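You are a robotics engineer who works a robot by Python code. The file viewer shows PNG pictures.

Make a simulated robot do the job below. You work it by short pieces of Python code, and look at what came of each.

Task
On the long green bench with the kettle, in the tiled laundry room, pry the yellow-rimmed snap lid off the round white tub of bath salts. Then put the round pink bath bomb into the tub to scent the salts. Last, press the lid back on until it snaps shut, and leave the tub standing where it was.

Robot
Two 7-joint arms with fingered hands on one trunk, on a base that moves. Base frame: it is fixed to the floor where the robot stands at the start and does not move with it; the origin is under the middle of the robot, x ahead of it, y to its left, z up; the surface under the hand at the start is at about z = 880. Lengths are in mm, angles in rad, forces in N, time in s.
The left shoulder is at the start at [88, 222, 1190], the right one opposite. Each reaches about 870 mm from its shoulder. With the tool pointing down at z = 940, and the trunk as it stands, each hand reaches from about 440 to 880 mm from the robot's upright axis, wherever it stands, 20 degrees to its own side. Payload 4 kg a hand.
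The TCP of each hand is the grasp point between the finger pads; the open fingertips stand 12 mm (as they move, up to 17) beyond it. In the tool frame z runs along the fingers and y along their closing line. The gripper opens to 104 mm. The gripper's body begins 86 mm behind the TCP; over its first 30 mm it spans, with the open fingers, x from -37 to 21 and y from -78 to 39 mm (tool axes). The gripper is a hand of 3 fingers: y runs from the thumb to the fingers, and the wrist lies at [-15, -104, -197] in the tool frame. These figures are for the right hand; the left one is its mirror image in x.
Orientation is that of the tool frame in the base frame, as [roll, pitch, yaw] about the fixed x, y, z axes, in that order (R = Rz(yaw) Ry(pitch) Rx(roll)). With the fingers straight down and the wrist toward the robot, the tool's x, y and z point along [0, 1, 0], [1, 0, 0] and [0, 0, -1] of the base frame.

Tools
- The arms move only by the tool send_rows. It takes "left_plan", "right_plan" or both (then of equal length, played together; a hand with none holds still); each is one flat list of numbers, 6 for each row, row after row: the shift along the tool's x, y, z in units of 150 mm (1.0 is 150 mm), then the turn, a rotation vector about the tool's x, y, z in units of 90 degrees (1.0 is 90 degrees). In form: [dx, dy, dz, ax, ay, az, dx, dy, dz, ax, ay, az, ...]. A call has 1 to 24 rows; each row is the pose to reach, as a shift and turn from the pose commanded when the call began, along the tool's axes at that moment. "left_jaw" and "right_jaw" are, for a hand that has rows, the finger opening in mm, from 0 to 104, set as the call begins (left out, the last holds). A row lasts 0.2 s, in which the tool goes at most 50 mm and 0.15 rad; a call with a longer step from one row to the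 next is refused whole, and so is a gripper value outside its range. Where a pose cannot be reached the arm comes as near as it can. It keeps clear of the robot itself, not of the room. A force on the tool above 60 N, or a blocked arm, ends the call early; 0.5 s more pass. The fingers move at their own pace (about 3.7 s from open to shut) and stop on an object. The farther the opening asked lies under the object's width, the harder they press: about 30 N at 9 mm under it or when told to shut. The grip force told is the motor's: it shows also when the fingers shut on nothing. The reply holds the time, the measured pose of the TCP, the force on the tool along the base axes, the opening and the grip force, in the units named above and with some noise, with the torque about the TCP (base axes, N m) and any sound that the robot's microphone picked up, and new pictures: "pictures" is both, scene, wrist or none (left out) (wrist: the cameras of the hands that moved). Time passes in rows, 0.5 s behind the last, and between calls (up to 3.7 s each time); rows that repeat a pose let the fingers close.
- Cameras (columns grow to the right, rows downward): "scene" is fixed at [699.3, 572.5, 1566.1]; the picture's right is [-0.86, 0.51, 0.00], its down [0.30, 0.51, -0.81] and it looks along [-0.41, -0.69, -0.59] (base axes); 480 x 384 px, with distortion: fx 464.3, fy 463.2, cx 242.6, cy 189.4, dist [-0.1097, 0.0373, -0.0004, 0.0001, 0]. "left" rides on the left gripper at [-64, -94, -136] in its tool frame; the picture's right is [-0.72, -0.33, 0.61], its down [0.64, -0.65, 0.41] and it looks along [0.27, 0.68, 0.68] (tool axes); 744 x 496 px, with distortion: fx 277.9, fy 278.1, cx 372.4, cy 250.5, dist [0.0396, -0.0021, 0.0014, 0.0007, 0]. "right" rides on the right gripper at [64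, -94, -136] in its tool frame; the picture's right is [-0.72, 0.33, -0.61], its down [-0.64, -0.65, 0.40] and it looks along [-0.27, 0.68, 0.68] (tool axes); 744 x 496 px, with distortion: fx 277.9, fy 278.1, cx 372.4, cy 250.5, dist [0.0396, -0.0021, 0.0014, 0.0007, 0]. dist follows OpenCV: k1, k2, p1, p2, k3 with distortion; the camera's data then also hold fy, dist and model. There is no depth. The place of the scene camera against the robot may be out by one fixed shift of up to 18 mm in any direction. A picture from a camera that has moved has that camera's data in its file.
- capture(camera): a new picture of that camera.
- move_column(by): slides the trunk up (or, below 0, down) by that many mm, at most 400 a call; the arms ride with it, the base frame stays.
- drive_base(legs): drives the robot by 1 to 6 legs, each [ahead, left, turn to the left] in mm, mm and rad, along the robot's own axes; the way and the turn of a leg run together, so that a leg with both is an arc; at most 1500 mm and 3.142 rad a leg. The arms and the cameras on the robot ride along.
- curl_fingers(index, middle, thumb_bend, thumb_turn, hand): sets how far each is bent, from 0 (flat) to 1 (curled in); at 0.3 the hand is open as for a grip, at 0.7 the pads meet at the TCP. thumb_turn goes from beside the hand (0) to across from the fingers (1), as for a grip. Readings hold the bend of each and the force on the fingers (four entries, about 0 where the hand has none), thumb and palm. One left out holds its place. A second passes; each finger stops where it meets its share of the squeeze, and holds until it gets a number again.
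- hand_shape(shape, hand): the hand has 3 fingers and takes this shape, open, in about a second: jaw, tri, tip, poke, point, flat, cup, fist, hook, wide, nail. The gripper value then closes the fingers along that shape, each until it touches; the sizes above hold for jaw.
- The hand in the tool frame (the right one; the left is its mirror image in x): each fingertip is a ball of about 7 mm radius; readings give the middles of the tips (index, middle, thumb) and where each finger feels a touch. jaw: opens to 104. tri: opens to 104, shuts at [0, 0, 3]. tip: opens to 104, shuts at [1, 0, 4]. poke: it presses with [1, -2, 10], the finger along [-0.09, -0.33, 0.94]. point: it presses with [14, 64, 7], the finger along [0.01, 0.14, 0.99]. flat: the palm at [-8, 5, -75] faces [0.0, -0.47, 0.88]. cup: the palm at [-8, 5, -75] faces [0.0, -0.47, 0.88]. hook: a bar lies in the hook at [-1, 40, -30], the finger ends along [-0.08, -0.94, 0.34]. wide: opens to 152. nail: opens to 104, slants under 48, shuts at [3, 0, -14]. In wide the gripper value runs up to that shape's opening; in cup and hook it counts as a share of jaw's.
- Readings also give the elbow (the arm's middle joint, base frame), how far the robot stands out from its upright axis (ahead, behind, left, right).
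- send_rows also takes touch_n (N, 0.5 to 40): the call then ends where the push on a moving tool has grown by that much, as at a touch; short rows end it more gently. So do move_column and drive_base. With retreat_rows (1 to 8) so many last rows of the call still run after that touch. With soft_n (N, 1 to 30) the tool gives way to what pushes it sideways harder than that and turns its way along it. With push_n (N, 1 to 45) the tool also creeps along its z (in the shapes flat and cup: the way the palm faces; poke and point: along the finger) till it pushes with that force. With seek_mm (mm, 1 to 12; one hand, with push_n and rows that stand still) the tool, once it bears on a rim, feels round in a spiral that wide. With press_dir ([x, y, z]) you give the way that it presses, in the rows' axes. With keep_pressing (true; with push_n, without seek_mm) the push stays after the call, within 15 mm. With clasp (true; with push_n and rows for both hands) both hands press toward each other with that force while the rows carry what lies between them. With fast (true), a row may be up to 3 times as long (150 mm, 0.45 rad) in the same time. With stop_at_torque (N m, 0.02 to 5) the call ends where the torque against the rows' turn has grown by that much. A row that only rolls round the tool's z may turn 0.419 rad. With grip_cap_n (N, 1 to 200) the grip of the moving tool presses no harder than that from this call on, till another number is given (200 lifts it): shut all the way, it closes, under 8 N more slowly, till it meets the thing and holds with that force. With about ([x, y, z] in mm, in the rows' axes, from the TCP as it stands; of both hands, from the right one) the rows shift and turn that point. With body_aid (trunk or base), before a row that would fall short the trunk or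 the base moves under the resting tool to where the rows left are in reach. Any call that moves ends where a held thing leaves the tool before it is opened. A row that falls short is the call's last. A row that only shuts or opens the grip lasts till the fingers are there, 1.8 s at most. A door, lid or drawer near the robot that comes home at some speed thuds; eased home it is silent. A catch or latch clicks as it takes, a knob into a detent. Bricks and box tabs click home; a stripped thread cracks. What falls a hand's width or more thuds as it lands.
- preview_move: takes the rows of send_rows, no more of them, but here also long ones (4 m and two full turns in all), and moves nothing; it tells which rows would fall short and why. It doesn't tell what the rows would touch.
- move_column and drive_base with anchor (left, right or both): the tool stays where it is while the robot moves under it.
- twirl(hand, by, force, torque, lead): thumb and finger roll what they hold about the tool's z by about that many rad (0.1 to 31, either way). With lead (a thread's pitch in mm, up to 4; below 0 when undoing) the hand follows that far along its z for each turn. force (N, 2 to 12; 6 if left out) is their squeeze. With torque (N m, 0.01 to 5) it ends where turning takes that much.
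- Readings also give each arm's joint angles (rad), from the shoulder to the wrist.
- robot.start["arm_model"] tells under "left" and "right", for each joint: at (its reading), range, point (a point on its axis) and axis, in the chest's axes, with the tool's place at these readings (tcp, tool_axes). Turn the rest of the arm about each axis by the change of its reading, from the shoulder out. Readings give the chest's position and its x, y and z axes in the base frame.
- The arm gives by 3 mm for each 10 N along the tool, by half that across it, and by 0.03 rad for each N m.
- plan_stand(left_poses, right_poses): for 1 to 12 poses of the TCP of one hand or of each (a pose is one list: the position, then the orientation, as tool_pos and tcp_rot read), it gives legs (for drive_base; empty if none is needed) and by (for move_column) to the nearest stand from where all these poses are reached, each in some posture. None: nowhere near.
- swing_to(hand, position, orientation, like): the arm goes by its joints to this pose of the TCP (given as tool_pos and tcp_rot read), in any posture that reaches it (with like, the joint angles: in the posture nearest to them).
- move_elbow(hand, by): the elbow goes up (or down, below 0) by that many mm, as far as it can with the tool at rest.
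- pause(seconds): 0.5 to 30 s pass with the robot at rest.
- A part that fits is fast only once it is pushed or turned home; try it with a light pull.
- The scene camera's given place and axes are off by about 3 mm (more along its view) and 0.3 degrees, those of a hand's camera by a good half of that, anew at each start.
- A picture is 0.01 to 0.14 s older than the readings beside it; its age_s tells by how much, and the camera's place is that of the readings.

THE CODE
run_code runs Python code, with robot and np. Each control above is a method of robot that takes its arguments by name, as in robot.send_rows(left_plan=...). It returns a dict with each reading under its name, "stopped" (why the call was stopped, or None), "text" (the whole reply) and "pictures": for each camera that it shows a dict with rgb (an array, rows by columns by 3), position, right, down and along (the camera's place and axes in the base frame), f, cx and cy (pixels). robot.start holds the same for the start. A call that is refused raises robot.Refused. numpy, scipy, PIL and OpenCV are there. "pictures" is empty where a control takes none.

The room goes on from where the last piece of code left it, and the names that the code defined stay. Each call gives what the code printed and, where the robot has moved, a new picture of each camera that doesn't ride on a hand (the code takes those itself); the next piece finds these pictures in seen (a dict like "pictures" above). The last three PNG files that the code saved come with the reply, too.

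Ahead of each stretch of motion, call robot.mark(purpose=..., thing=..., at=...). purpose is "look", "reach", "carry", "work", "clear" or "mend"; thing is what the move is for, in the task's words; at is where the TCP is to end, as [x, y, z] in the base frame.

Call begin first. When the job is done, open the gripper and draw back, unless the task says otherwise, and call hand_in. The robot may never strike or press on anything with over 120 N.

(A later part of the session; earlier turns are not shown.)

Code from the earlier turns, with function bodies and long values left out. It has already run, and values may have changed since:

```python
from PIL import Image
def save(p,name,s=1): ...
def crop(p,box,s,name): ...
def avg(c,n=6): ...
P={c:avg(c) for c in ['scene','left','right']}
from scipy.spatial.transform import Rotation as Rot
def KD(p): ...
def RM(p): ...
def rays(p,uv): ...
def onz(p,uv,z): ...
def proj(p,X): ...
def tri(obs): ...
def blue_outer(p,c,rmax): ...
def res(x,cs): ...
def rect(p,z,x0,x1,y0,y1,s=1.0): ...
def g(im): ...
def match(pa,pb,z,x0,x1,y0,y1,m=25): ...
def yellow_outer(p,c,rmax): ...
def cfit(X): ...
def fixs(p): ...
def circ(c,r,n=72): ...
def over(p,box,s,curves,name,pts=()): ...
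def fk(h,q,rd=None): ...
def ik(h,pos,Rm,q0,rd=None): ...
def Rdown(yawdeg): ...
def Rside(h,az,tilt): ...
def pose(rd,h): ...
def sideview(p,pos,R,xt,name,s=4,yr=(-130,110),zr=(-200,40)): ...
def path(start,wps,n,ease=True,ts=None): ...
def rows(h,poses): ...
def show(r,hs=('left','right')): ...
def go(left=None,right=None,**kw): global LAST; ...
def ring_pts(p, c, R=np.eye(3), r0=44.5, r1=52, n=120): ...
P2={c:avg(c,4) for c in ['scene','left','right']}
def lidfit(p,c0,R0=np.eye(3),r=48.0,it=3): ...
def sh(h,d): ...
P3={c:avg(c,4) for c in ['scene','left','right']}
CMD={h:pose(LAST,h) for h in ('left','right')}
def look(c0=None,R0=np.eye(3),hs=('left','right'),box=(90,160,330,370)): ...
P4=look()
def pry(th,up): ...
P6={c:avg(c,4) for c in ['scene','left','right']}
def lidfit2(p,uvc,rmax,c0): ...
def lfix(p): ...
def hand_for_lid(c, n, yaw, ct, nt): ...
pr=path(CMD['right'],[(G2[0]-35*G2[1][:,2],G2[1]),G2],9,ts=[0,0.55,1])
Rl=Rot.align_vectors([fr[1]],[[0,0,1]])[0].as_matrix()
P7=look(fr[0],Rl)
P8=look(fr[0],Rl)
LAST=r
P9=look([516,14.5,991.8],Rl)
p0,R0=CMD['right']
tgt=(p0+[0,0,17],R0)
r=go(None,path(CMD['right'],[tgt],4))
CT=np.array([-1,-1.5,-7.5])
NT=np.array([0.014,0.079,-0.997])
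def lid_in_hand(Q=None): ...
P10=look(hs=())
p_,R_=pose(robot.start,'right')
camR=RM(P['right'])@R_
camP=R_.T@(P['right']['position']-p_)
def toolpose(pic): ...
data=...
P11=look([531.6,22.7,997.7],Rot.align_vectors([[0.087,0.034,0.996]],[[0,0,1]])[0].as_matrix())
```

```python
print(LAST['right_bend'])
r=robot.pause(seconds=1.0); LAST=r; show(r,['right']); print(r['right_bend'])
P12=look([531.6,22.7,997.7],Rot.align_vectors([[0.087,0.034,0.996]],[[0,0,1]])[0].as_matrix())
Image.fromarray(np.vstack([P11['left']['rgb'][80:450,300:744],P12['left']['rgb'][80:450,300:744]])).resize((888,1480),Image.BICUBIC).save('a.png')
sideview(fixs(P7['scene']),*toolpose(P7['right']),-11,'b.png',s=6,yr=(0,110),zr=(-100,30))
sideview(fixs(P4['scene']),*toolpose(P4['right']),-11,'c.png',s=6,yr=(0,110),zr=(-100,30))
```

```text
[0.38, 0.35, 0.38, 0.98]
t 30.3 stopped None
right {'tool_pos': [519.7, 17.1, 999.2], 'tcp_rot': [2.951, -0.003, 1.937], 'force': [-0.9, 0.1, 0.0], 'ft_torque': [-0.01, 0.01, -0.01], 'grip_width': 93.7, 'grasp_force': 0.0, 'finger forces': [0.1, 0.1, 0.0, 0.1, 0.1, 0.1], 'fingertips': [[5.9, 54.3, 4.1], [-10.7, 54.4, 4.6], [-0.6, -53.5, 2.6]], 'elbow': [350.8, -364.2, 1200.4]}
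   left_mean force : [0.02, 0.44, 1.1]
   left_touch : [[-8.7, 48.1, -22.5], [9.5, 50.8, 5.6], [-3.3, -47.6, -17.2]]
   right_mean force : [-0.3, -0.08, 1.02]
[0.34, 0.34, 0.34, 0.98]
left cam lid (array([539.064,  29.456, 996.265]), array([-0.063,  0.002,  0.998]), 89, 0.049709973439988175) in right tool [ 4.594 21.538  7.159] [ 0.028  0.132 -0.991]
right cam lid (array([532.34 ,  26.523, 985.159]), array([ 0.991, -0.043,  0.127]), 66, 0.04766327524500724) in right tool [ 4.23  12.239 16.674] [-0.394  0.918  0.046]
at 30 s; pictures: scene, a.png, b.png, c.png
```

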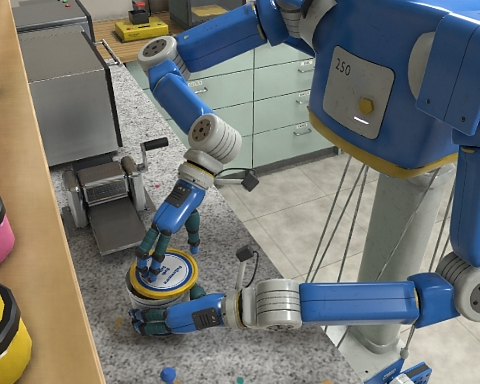

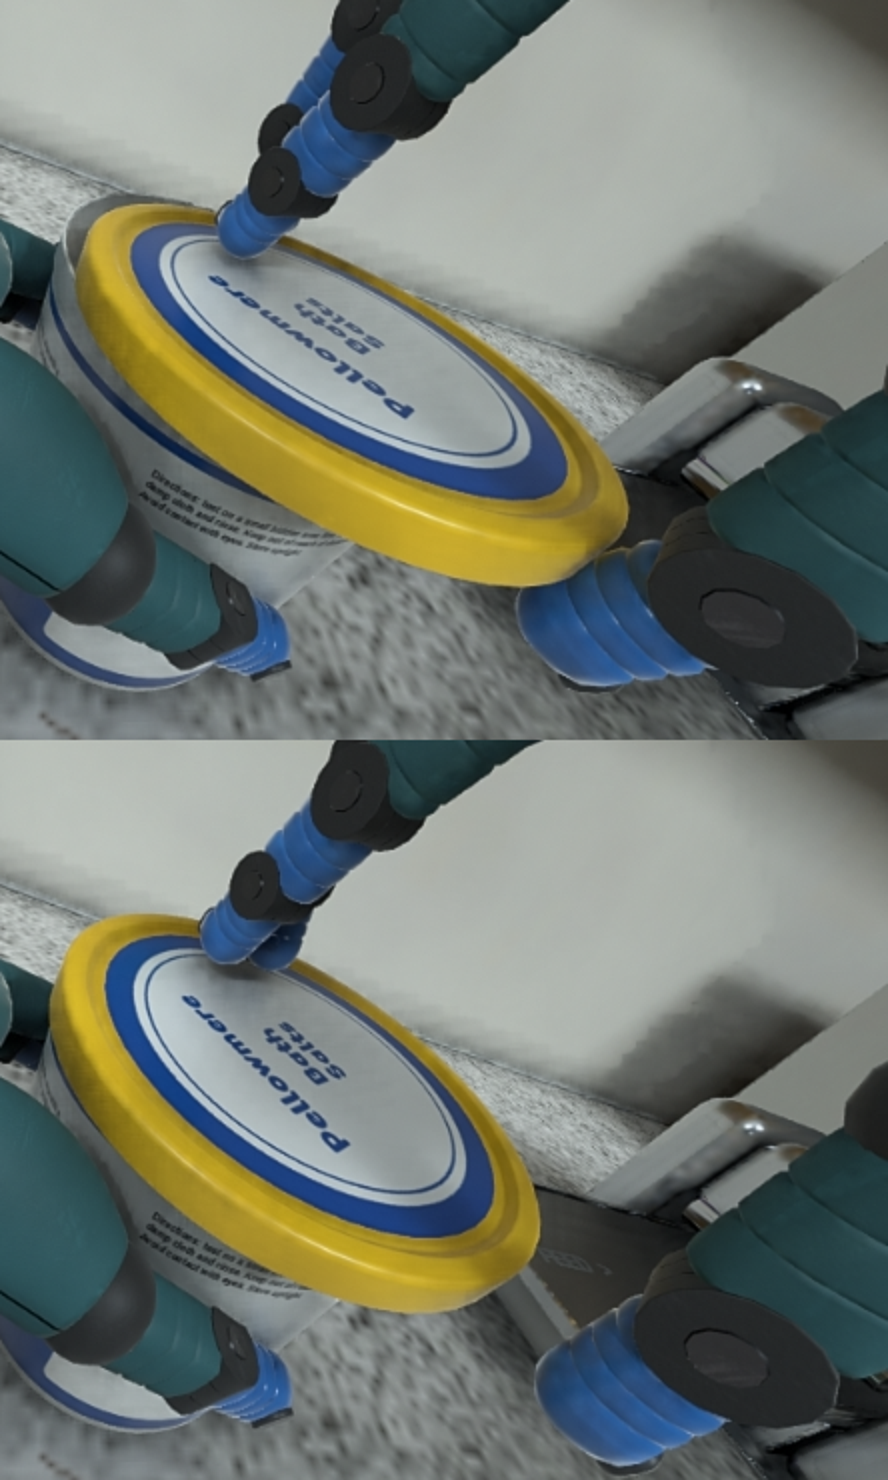

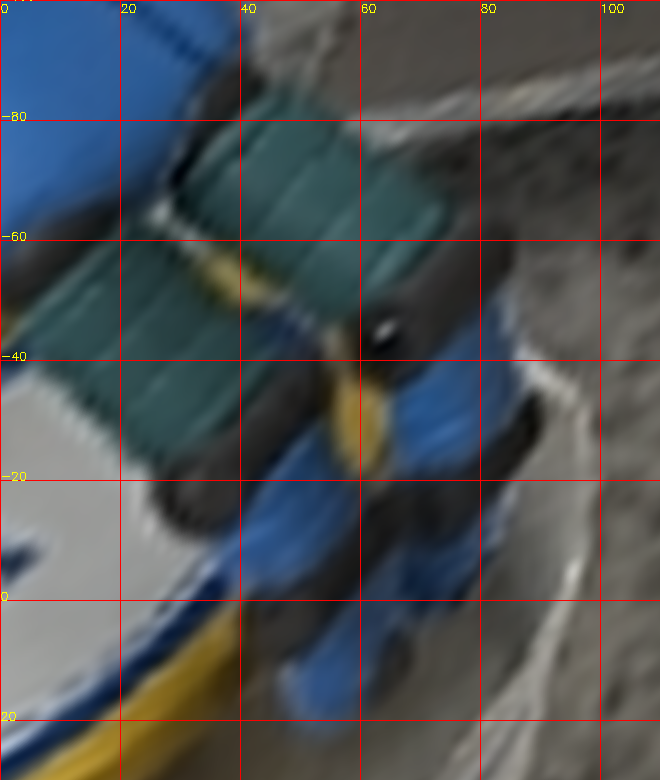

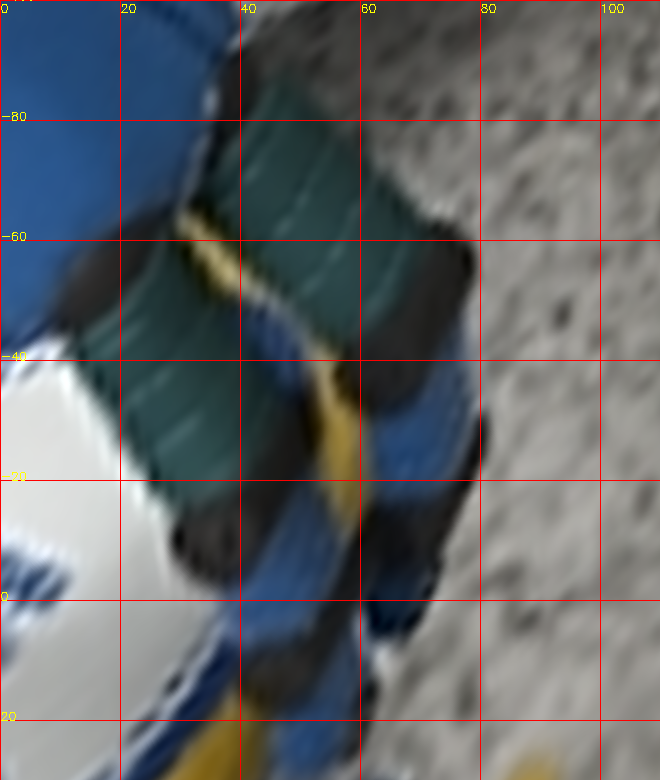

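```python
def Rn(n): return Rot.align_vectors([n],[[0,0,1]])[0].as_matrix()
f=lidfit(avg('right',4),[541.5,27.7,991.7],Rn([-0.063,0.002,0.998])); print(f); print(lidfit(avg('left',3),[539,29.5,996.3],Rn([-0.063,0.002,0.998])))
assert np.linalg.norm(f[0]-[541.5,27.7,991.7])<3 and f[1][2]>0.99
G3=hand_for_lid(f[0],f[1],21,[-2.5,0,-7],[0,0.025,-1]); print(G3)
robot.mark(purpose='mend',thing='yellow-rimmed snap lid',at=[float(v) for v in G3[0]])
p0,R0=CMD['right']
pr=path(CMD['right'],[(np.array([G3[0][0]-3,G3[0][1]-1,p0[2]+3]),R0),G3],9,ts=[0,0.55,1])
r=go(None,pr,right_jaw=130); show(r,['right']); print(r['right_bend'])
P13=look(f[0],Rn(f[1]))
```

```text
(array([538.723,  25.968, 995.398]), array([-0.059,  0.017,  0.998]), 59, 0.050862850395724024)
(array([539.046,  29.46 , 996.274]), array([-0.063,  0.002,  0.998]), 91, 0.05114340457439681)
Traceback (most recent call last):
  File "code24", line 4, in <module>
    assert np.linalg.norm(f[0]-[541.5,27.7,991.7])<3 and f[1][2]>0.99
           ^^^^^^^^^^^^^^^^^^^^^^^^^^^^^^^^^^^^^^^^^^^^^^^^^^^^^^^^^^
AssertionError
at 30 s; pictures: none, as the robot has not moved
```

```python
L2R=np.array([2.8,-2.4,-4.8])
fl=lidfit(avg('left',3),[539,29.5,996.3],Rn([-0.063,0.002,0.998]))
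G3=hand_for_lid(fl[0]+L2R,fl[1],21,[-2.5,0,-7],[0,0.025,-1]); print(G3)
robot.mark(purpose='mend',thing='yellow-rimmed snap lid',at=[float(v) for v in G3[0]])
p0,R0=CMD['right']
pr=path(CMD['right'],[(np.array([G3[0][0]-3,G3[0][1]-1,p0[2]+3]),R0),G3],9,ts=[0,0.55,1])
r=go(None,pr,right_jaw=130); show(r,['right']); print(r['right_bend'])
P13=look(fl[0]+L2R,Rn(fl[1]))
```

```text
(array([541.544,  29.447, 984.44 ]), array([[-0.358,  0.93 ,  0.086],
       [ 0.933,  0.359,  0.007],
       [-0.024,  0.083, -0.996]]))
t 32.9 stopped None
right {'tool_pos': [542.3, 33.0, 986.3], 'tcp_rot': [3.054, 0.024, 1.933], 'force': [-0.2, -0.3, 0.1], 'ft_torque': [-0.05, -0.02, 0.02], 'grip_width': 129.6, 'grasp_force': 0.0, 'finger forces': [0.0, 0.0, 0.0, 0.1, 0.1, 0.1], 'fingertips': [[6.0, 72.6, -6.0], [-11.0, 71.5, -3.3], [-0.4, -72.5, -4.8]], 'elbow': [369.6, -333.6, 1208.1]}
   left_touch : [[-8.7, 47.3, -20.3], [10.4, 49.2, 5.6], [-3.0, -50.4, -18.4]]
   right joints allow a turn about the tool's z of : [5.76, -0.873]
[0.23, 0.23, 0.0, 1.0]
left cam lid (array([537.304,  29.011, 995.559]), array([-0.11 ,  0.004,  0.994]), 106, 0.05350538317688347) in right tool [-2.181 -5.257 -9.706] [ 0.019 -0.014 -1.   ]
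right cam lid (array([539.976,  26.316, 991.656]), array([-0.103,  0.011,  0.995]), 65, 0.05328303629796238) in right tool [-5.554 -4.067 -5.601] [ 0.023 -0.005 -1.   ]
at 33 s; pictures: scene, scene.png, left.png, right.png
```

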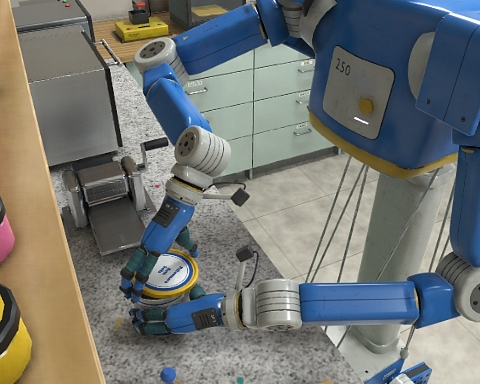

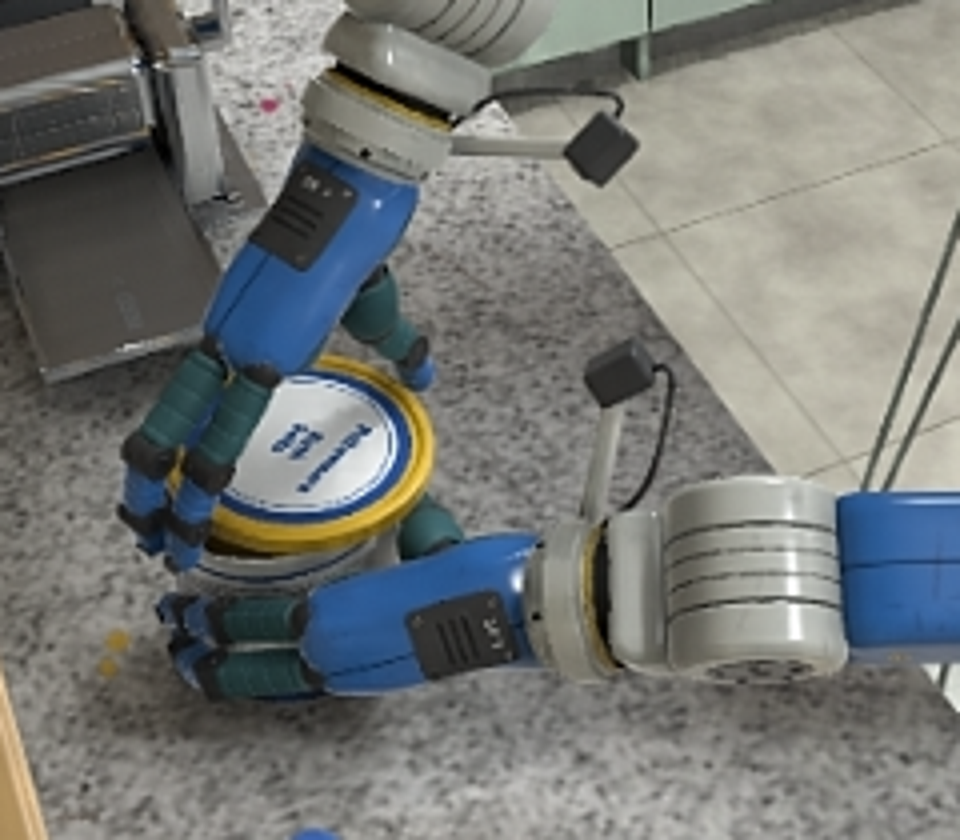

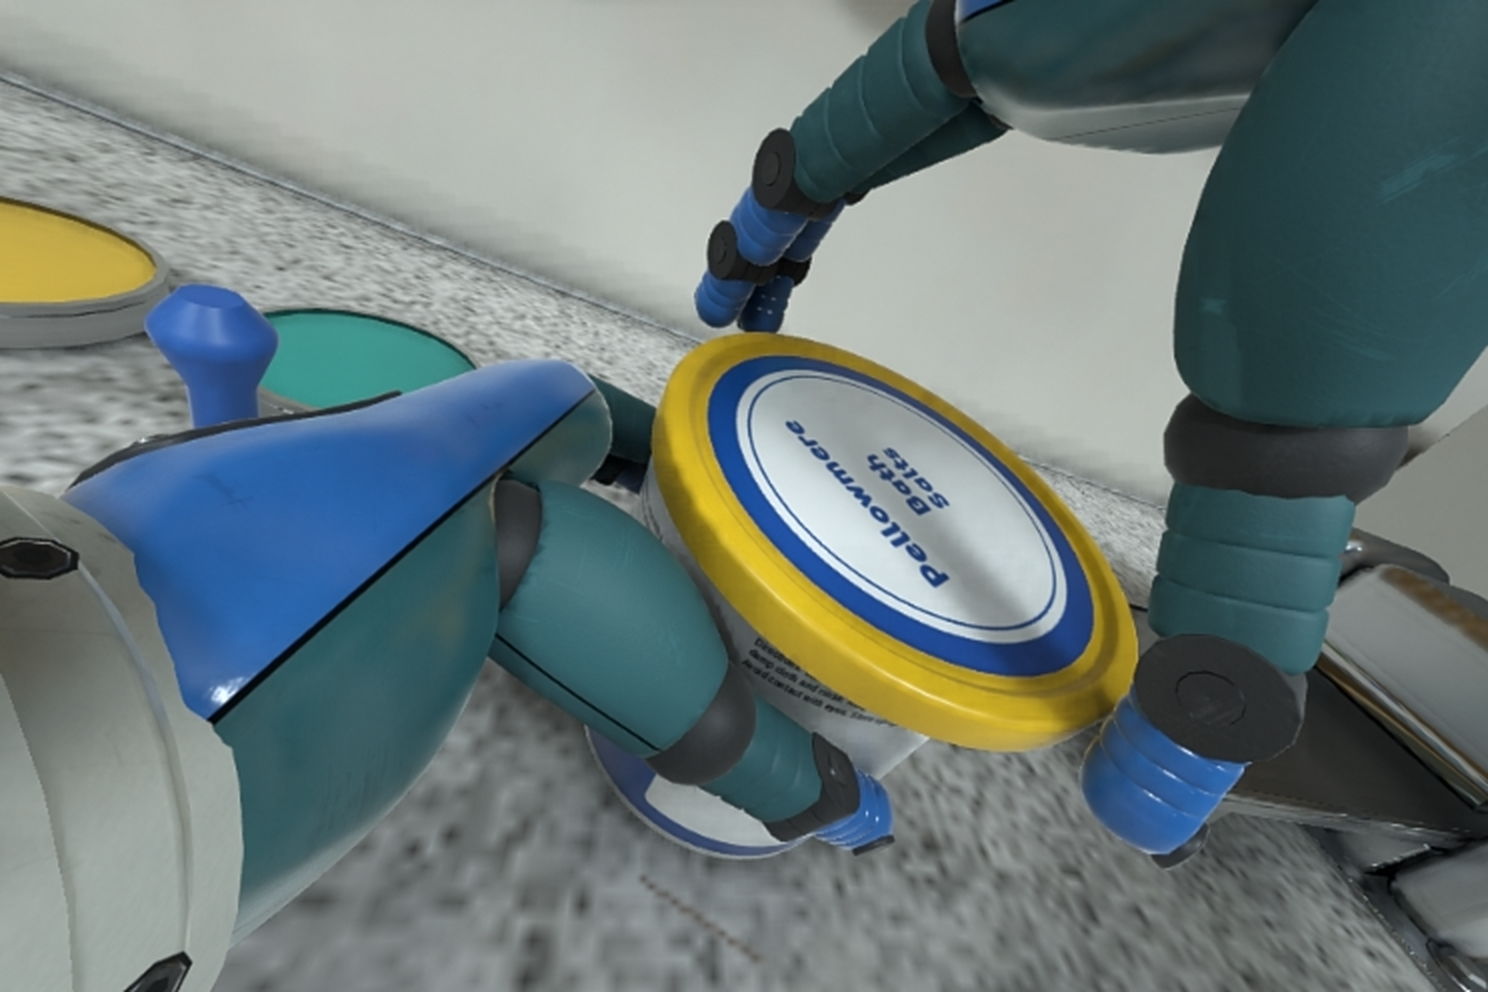

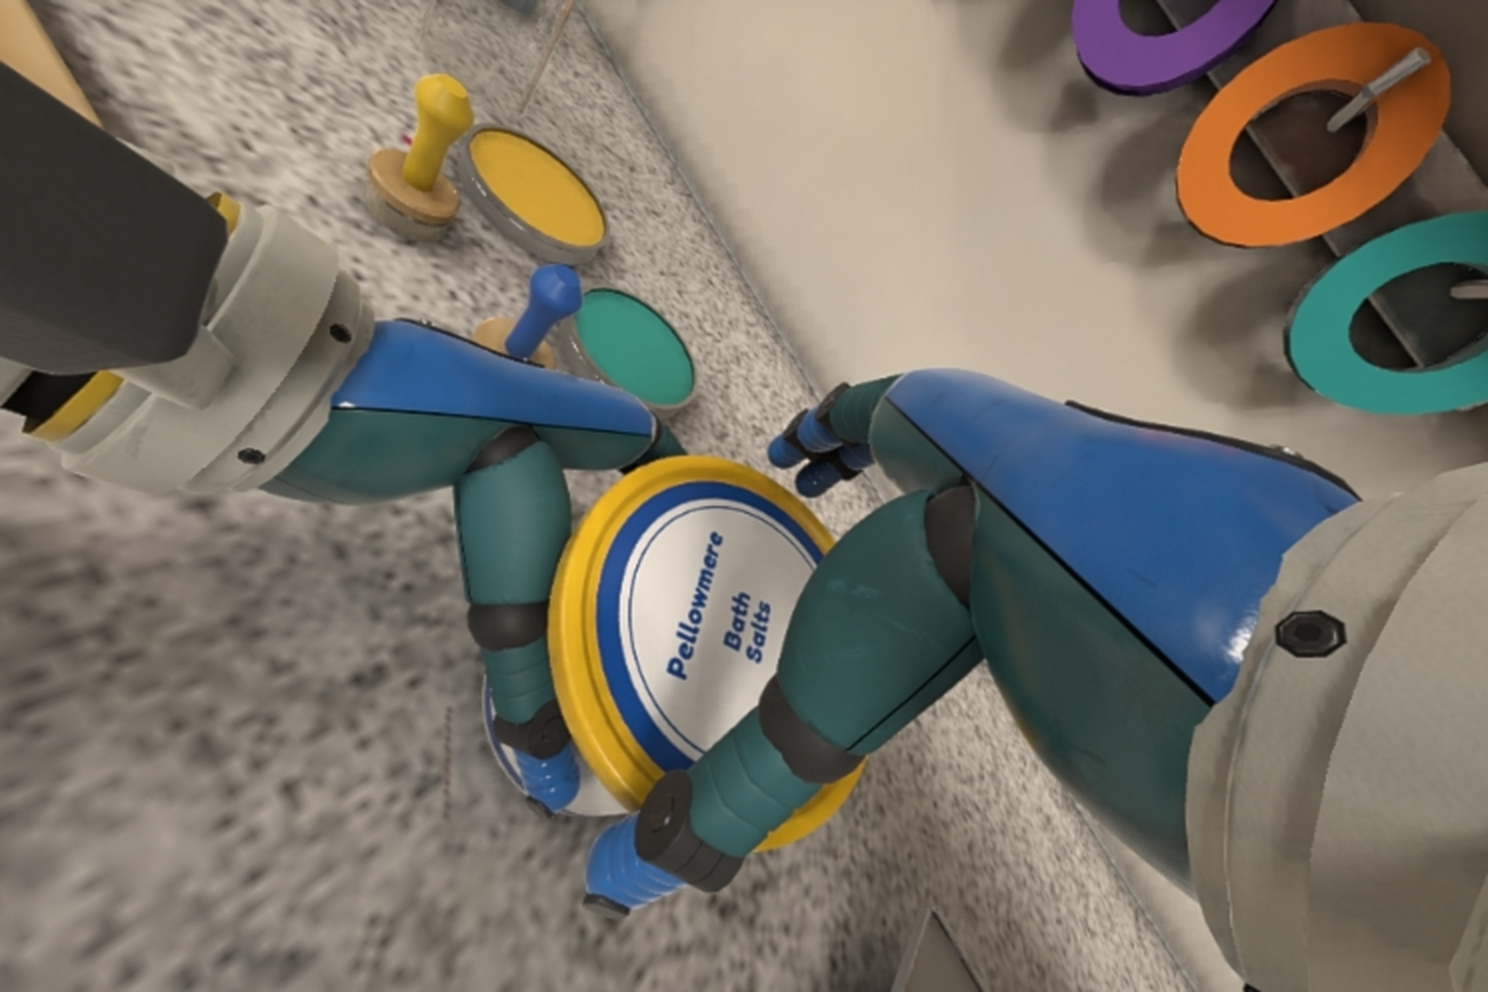

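```python
print(LAST['left_fingertips'],LAST['left_tool_pos'],LAST['left_tcp_rot'],LAST['left_force'])
def tubcv(c,z0=880): return [circ([*c,z0+z],47.3+6.9*z/109) for z in (0,109)]
ims=[]
for Q in (P4,P7,P13):
    over(Q['left'],(270,150,570,440),3,tubcv([552,30.7],883)+[circ([552,30.7,883+z],47.3+6.9*z/109) for z in (50,80)],'t.png'); a=np.array(Image.open('t.png'))
    q=dict(Q['scene']); q['position']=q['position']+np.array([9.6,-5.5,0])
    over(q,(112,245,212,342),9,tubcv([553.3,28.4]),'t.png'); b=np.array(Image.open('t.png'))[:870]
    ims.append(np.hstack([a,b]))
for im,n in zip(ims,'abc'): Image.fromarray(im).save(n+'.png')
```

```text
[[-5.9, 55.0, 3.1], [11.2, 54.2, 4.9], [-0.1, -58.6, 0.9]] [553.5, 30.7, 930.3] [3.132, 1.133, 1.739] [-0.7, 0.9, 0.5]
at 33 s; pictures: a.png, b.png, c.png
```

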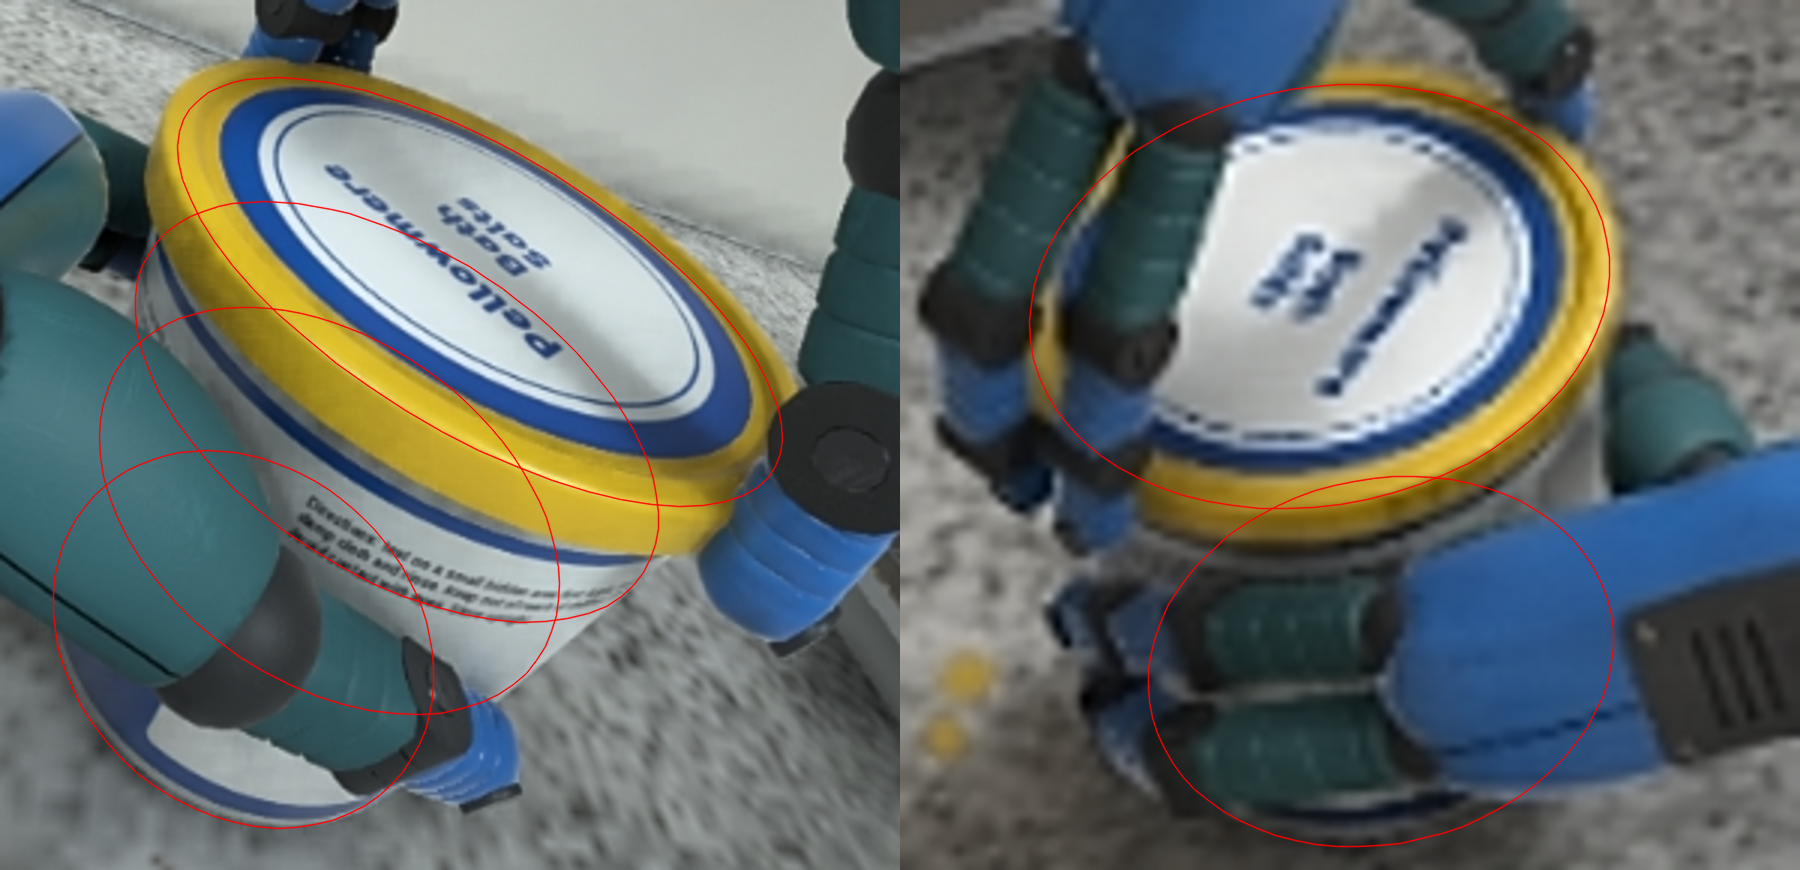

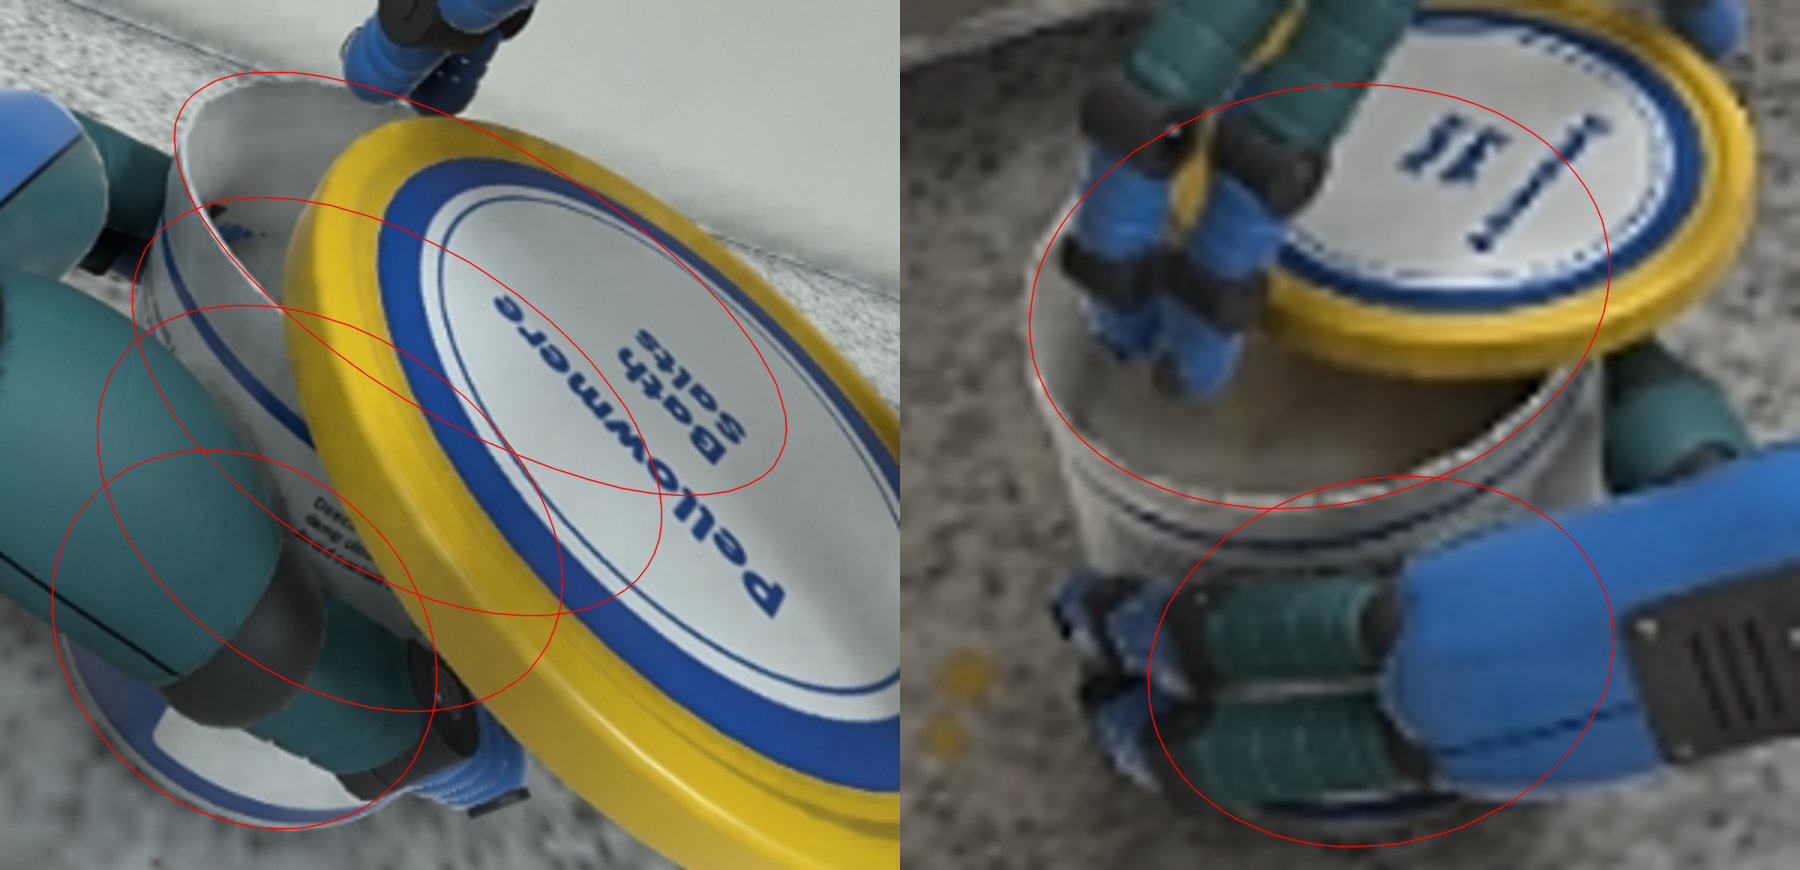

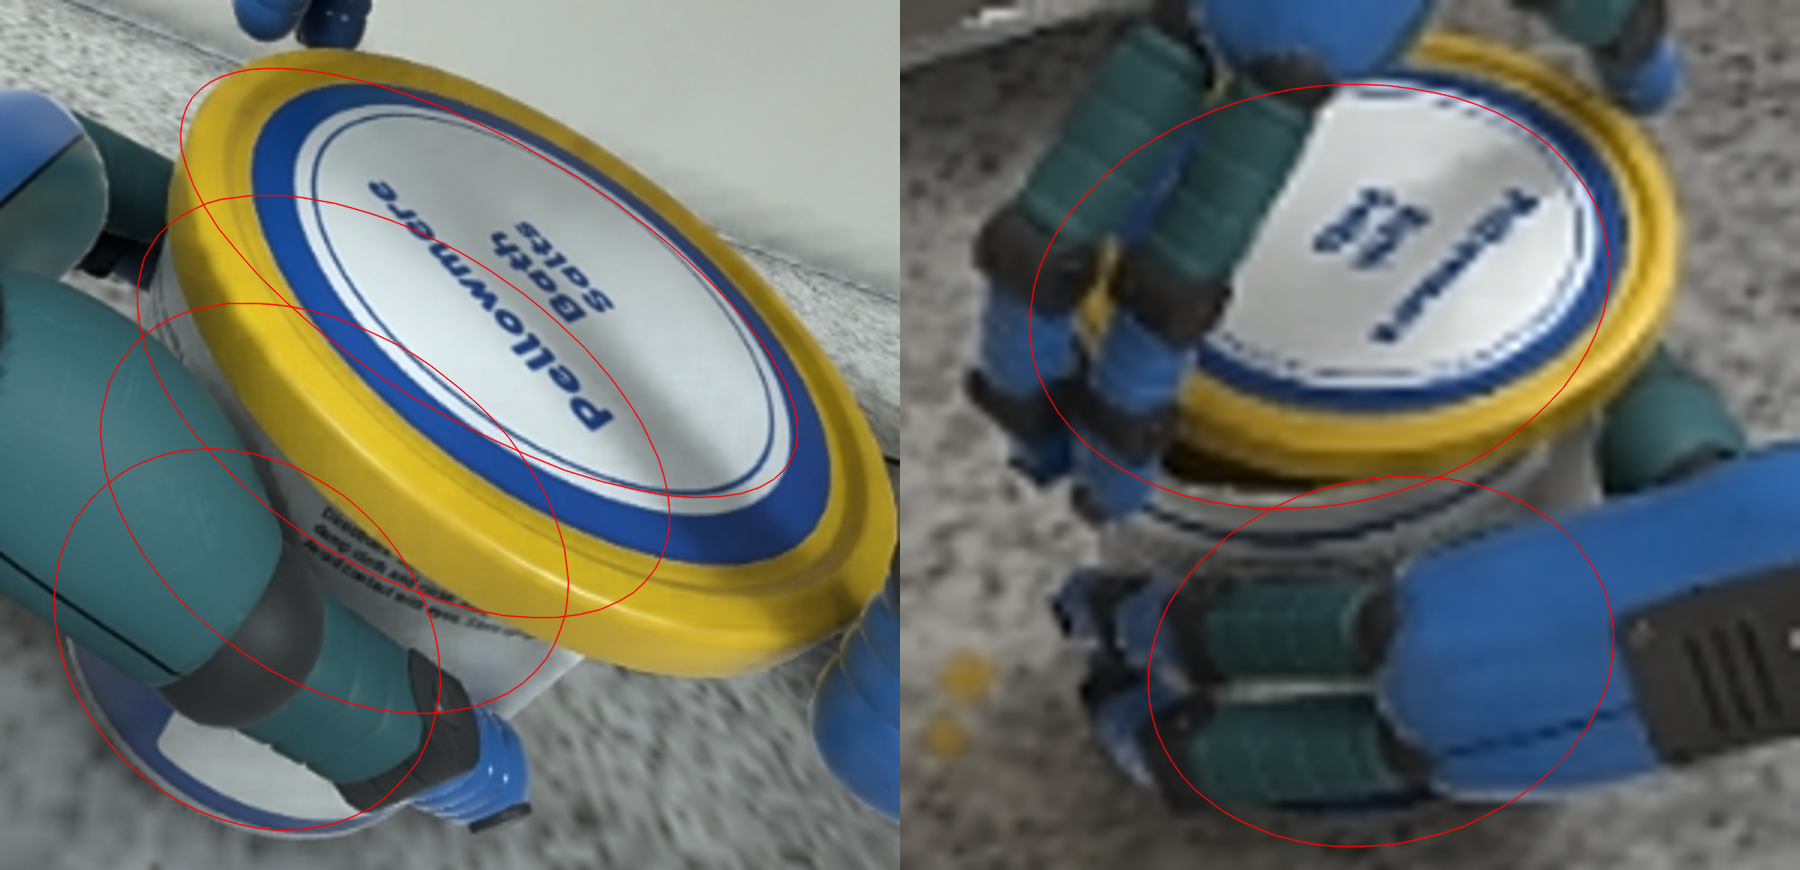

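```python
TC=np.array([552.,26.2])
G4=hand_for_lid([*TC,991.0],np.array([-0.03,0,1])/np.hypot(.03,1),21,[-2,0.5,-6],[0,0.02,-1]); print(G4)
robot.mark(purpose='mend',thing='yellow-rimmed snap lid',at=[float(v) for v in G4[0]])
m=pose(LAST,'right'); CMD['right']=((CMD['right'][0]+m[0])/2,CMD['right'][1])
r=go(None,path(CMD['right'],[G4],3),right_jaw=123,grip_cap_n=4); show(r,['right']); print(r['right_bend'])
P14=look([*(TC-[3,0]),991.5],Rn([-0.07,0,1]))
```

```text
(array([551.109,  27.931, 984.962]), array([[-0.358,  0.932,  0.049],
       [ 0.934,  0.358,  0.007],
       [-0.011,  0.048, -0.999]]))
t 34.0 stopped None
right {'tool_pos': [552.1, 30.8, 986.7], 'tcp_rot': [3.089, 0.014, 1.935], 'force': [0.1, 0.1, 0.3], 'ft_torque': [0.04, 0.02, 0.01], 'grip_width': 123.4, 'grasp_force': 0.0, 'finger forces': [0.0, 0.1, 0.0, 0.0, 0.0, 0.1], 'fingertips': [[6.4, 65.8, -2.7], [-11.6, 68.2, -1.7], [0.0, -65.6, -2.6]], 'elbow': [369.8, -333.3, 1211.6]}
   left_touch : [[-8.8, 47.9, -22.0], [10.1, 49.5, 5.0], [-3.6, -47.8, -16.5]]
   right joints allow a turn about the tool's z of : [5.934, -0.698]
[0.27, 0.25, 0.02, 1.0]
left cam lid (array([551.649,  28.013, 992.86 ]), array([-0.001, -0.   ,  1.   ]), 87, 0.052500671558043166) in right tool [-2.53  -1.091 -6.192] [-0.014  0.051 -0.999]
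right cam lid (array([553.932,  25.868, 989.3  ]), array([0.002, 0.001, 1.   ]), 63, 0.044376122670669815) in right tool [-5.297  0.088 -2.525] [-0.014  0.055 -0.998]
at 34 s; pictures: scene, scene.png, left.png, right.png
```

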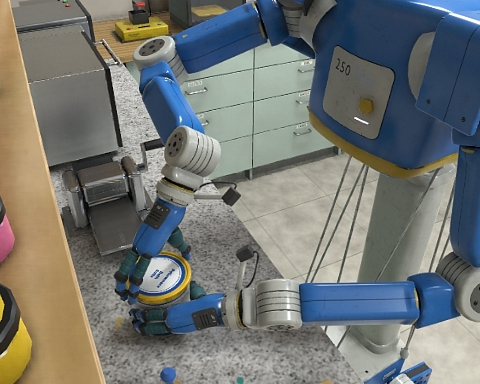

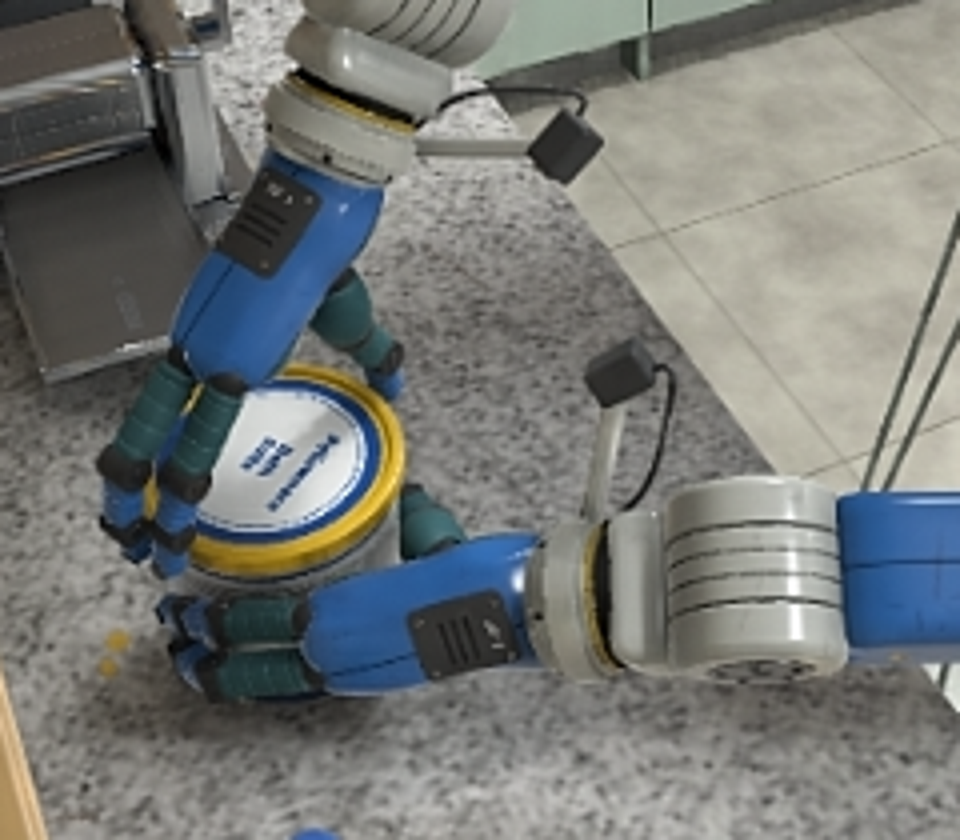

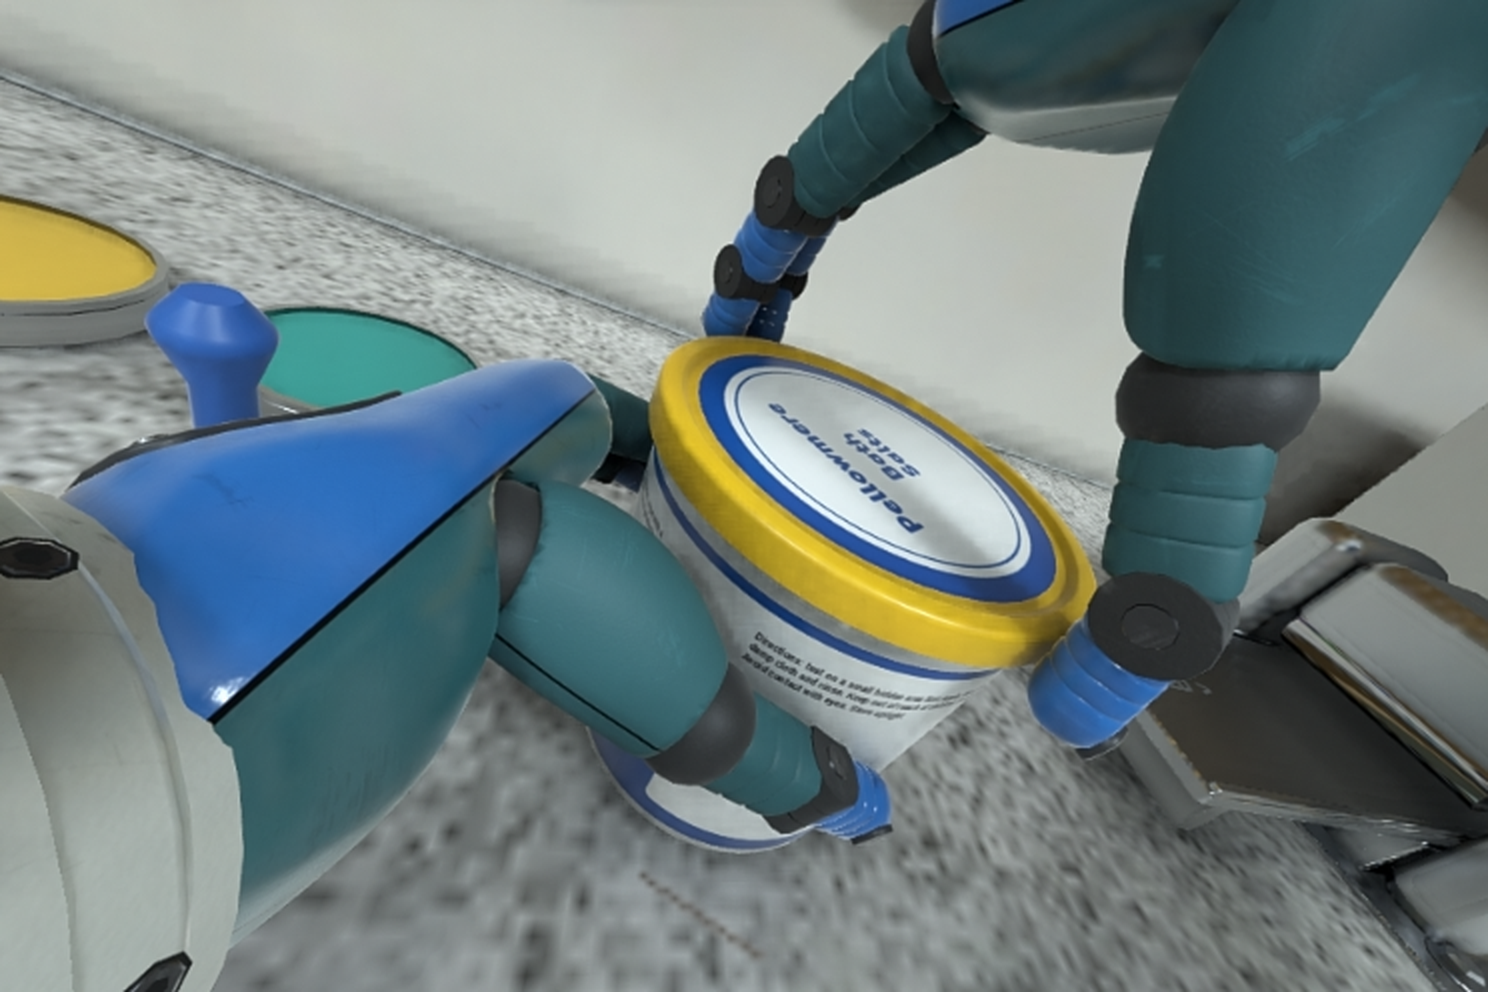

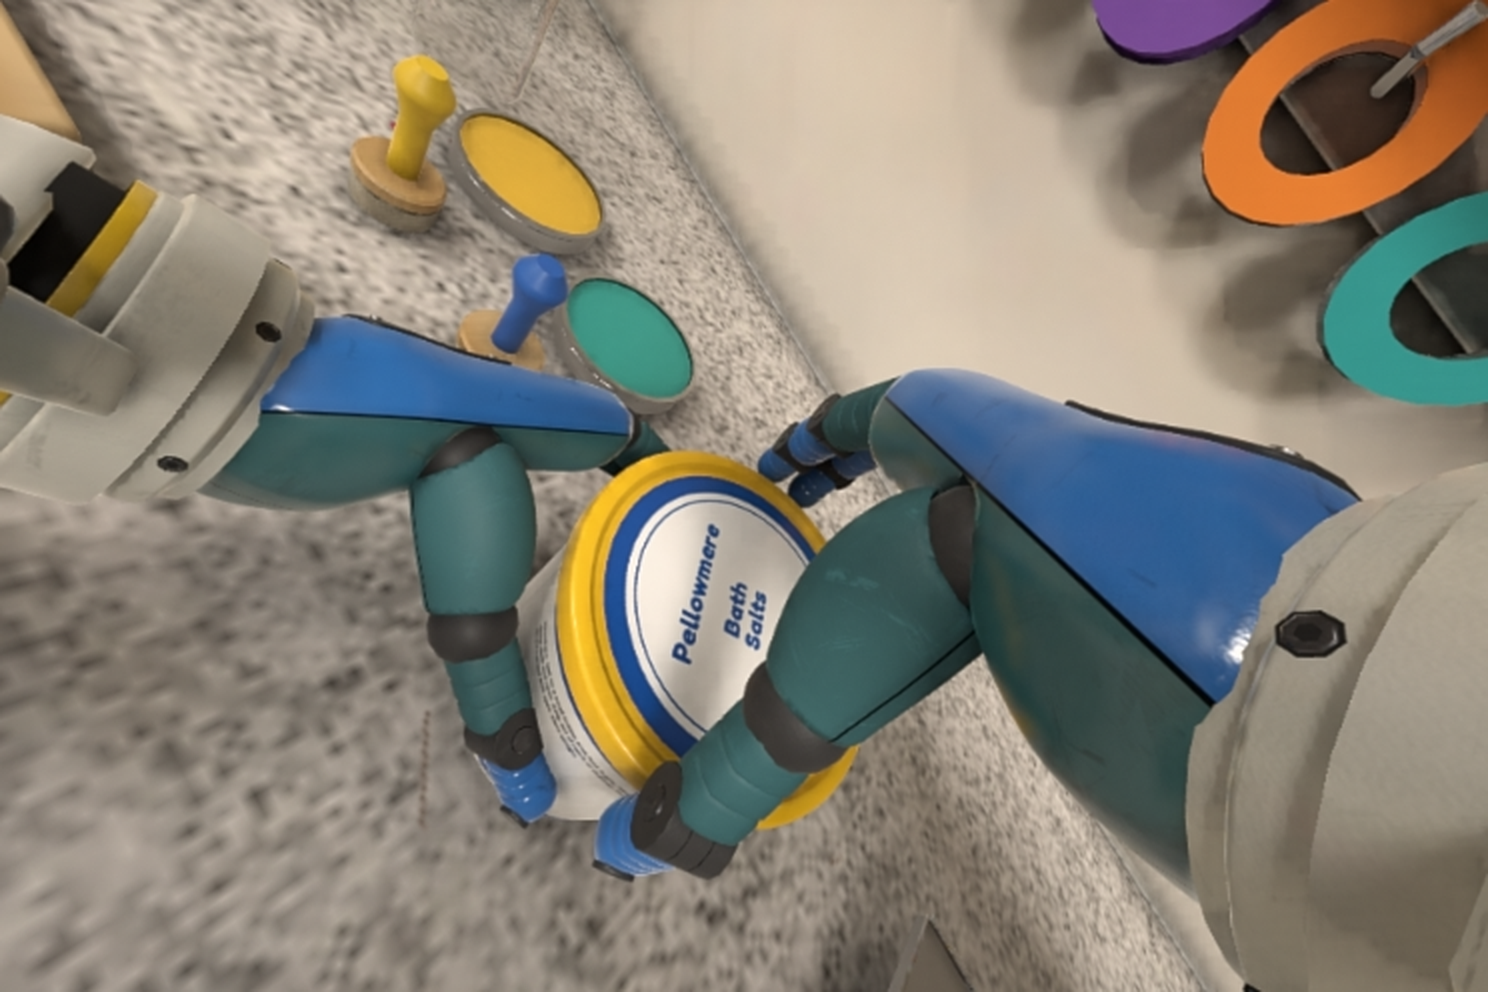

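```python
G5=hand_for_lid([554.1,25.7,988.8],np.array([0,0,1.]),21,[-2.5,0,-7],[0,0.02,-1]); print(G5)
robot.mark(purpose='mend',thing='yellow-rimmed snap lid',at=[float(v) for v in G5[0]])
CMD['right']=pose(LAST,'right')
r=go(None,path(CMD['right'],[G5],2)); show(r,['right'])
CT=np.array([-2.5,0,-7]); NT=np.array([0,0.02,-1.])
f,cc,nc=lid_in_hand(); p,R=pose(LAST,'right'); ct=R.T@(f[0]-p)
if abs(ct[2]+7)<1.6 and abs(ct[0]+2.5)<3:
    r=go(None,[G5]*5,right_jaw=104,grip_cap_n=4); show(r,['right']); print(r['right_bend'])
P15=look(hs=('left',)); lid_in_hand(P15);
```

```text
(array([553.335,  28.084, 981.801]), array([[-0.358,  0.933,  0.019],
       [ 0.934,  0.358,  0.007],
       [ 0.   ,  0.02 , -1.   ]]))
t 35.1 stopped None
right {'tool_pos': [552.4, 26.2, 981.5], 'tcp_rot': [3.12, -0.004, 1.935], 'force': [-1.2, -0.7, 0.1], 'ft_torque': [-0.04, -0.01, -0.02], 'grip_width': 123.9, 'grasp_force': 0.1, 'finger forces': [0.1, 0.0, 0.0, 0.1, 0.0, 0.1], 'fingertips': [[5.7, 68.1, -3.6], [-10.6, 68.7, -0.6], [-0.2, -69.5, -4.1]], 'elbow': [368.7, -335.0, 1211.8]}
   left_touch : [[-8.4, 46.4, -22.0], [10.0, 50.6, 5.6], [-2.1, -50.2, -8.4]]
   right joints allow a turn about the tool's z of : [5.934, -0.698]
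lid world (array([553.627,  25.964, 989.469]), array([0.002, 0.001, 1.   ]), 64, 0.0490031342907038) 
  camera frame [  1.152  30.298 169.437] [ 0.619 -0.423 -0.661] tool [-0.626  1.235 -7.947] [ 0.004  0.024 -1.   ]
t 37.0 stopped None
right {'tool_pos': [551.6, 26.7, 982.1], 'tcp_rot': [3.116, -0.003, 1.935], 'force': [0.2, 0.0, 4.0], 'ft_torque': [0.06, -0.11, -0.02], 'grip_width': 112.9, 'grasp_force': 4.1, 'finger forces': [7.9, 1.5, 0.1, 0.0, 8.2, 0.1], 'fingertips': [[5.9, 65.5, 0.1], [-11.4, 62.4, 0.4], [-0.9, -65.0, -2.1]], 'elbow': [368.4, -335.6, 1210.4]}
   left_mean force : [-0.79, 0.28, 0.7]
   left_touch : [[-8.9, 47.0, -21.1], [9.9, 49.3, 5.4], [-2.4, -51.6, -9.3]]
   right_mean force : [0.61, 0.04, 2.24]
   right_touch : [[7.3, 56.9, -9.0], [-10.5, 57.2, -0.4], [-0.3, -58.1, -12.2]]
   right joints allow a turn about the tool's z of : [5.934, -0.698]
[0.25, 0.28, 0.16, 0.98]
left cam lid (array([550.145,  27.638, 992.863]), array([0.004, 0.002, 1.   ]), 81, 0.03573165706303172) in right tool [  1.427  -0.75  -10.782] [ 0.004  0.03  -1.   ]
lid world (array([552.924,  24.968, 988.807]), array([0.004, 0.002, 1.   ]), 61, 0.04846281651565221) 
  camera frame [ -0.239  31.117 168.949] [ 0.62  -0.428 -0.657] tool [-2.07   0.792 -6.695] [ 0.003  0.03  -1.   ]
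at 37 s; pictures: scene, scene.png, left.png, right.png
```

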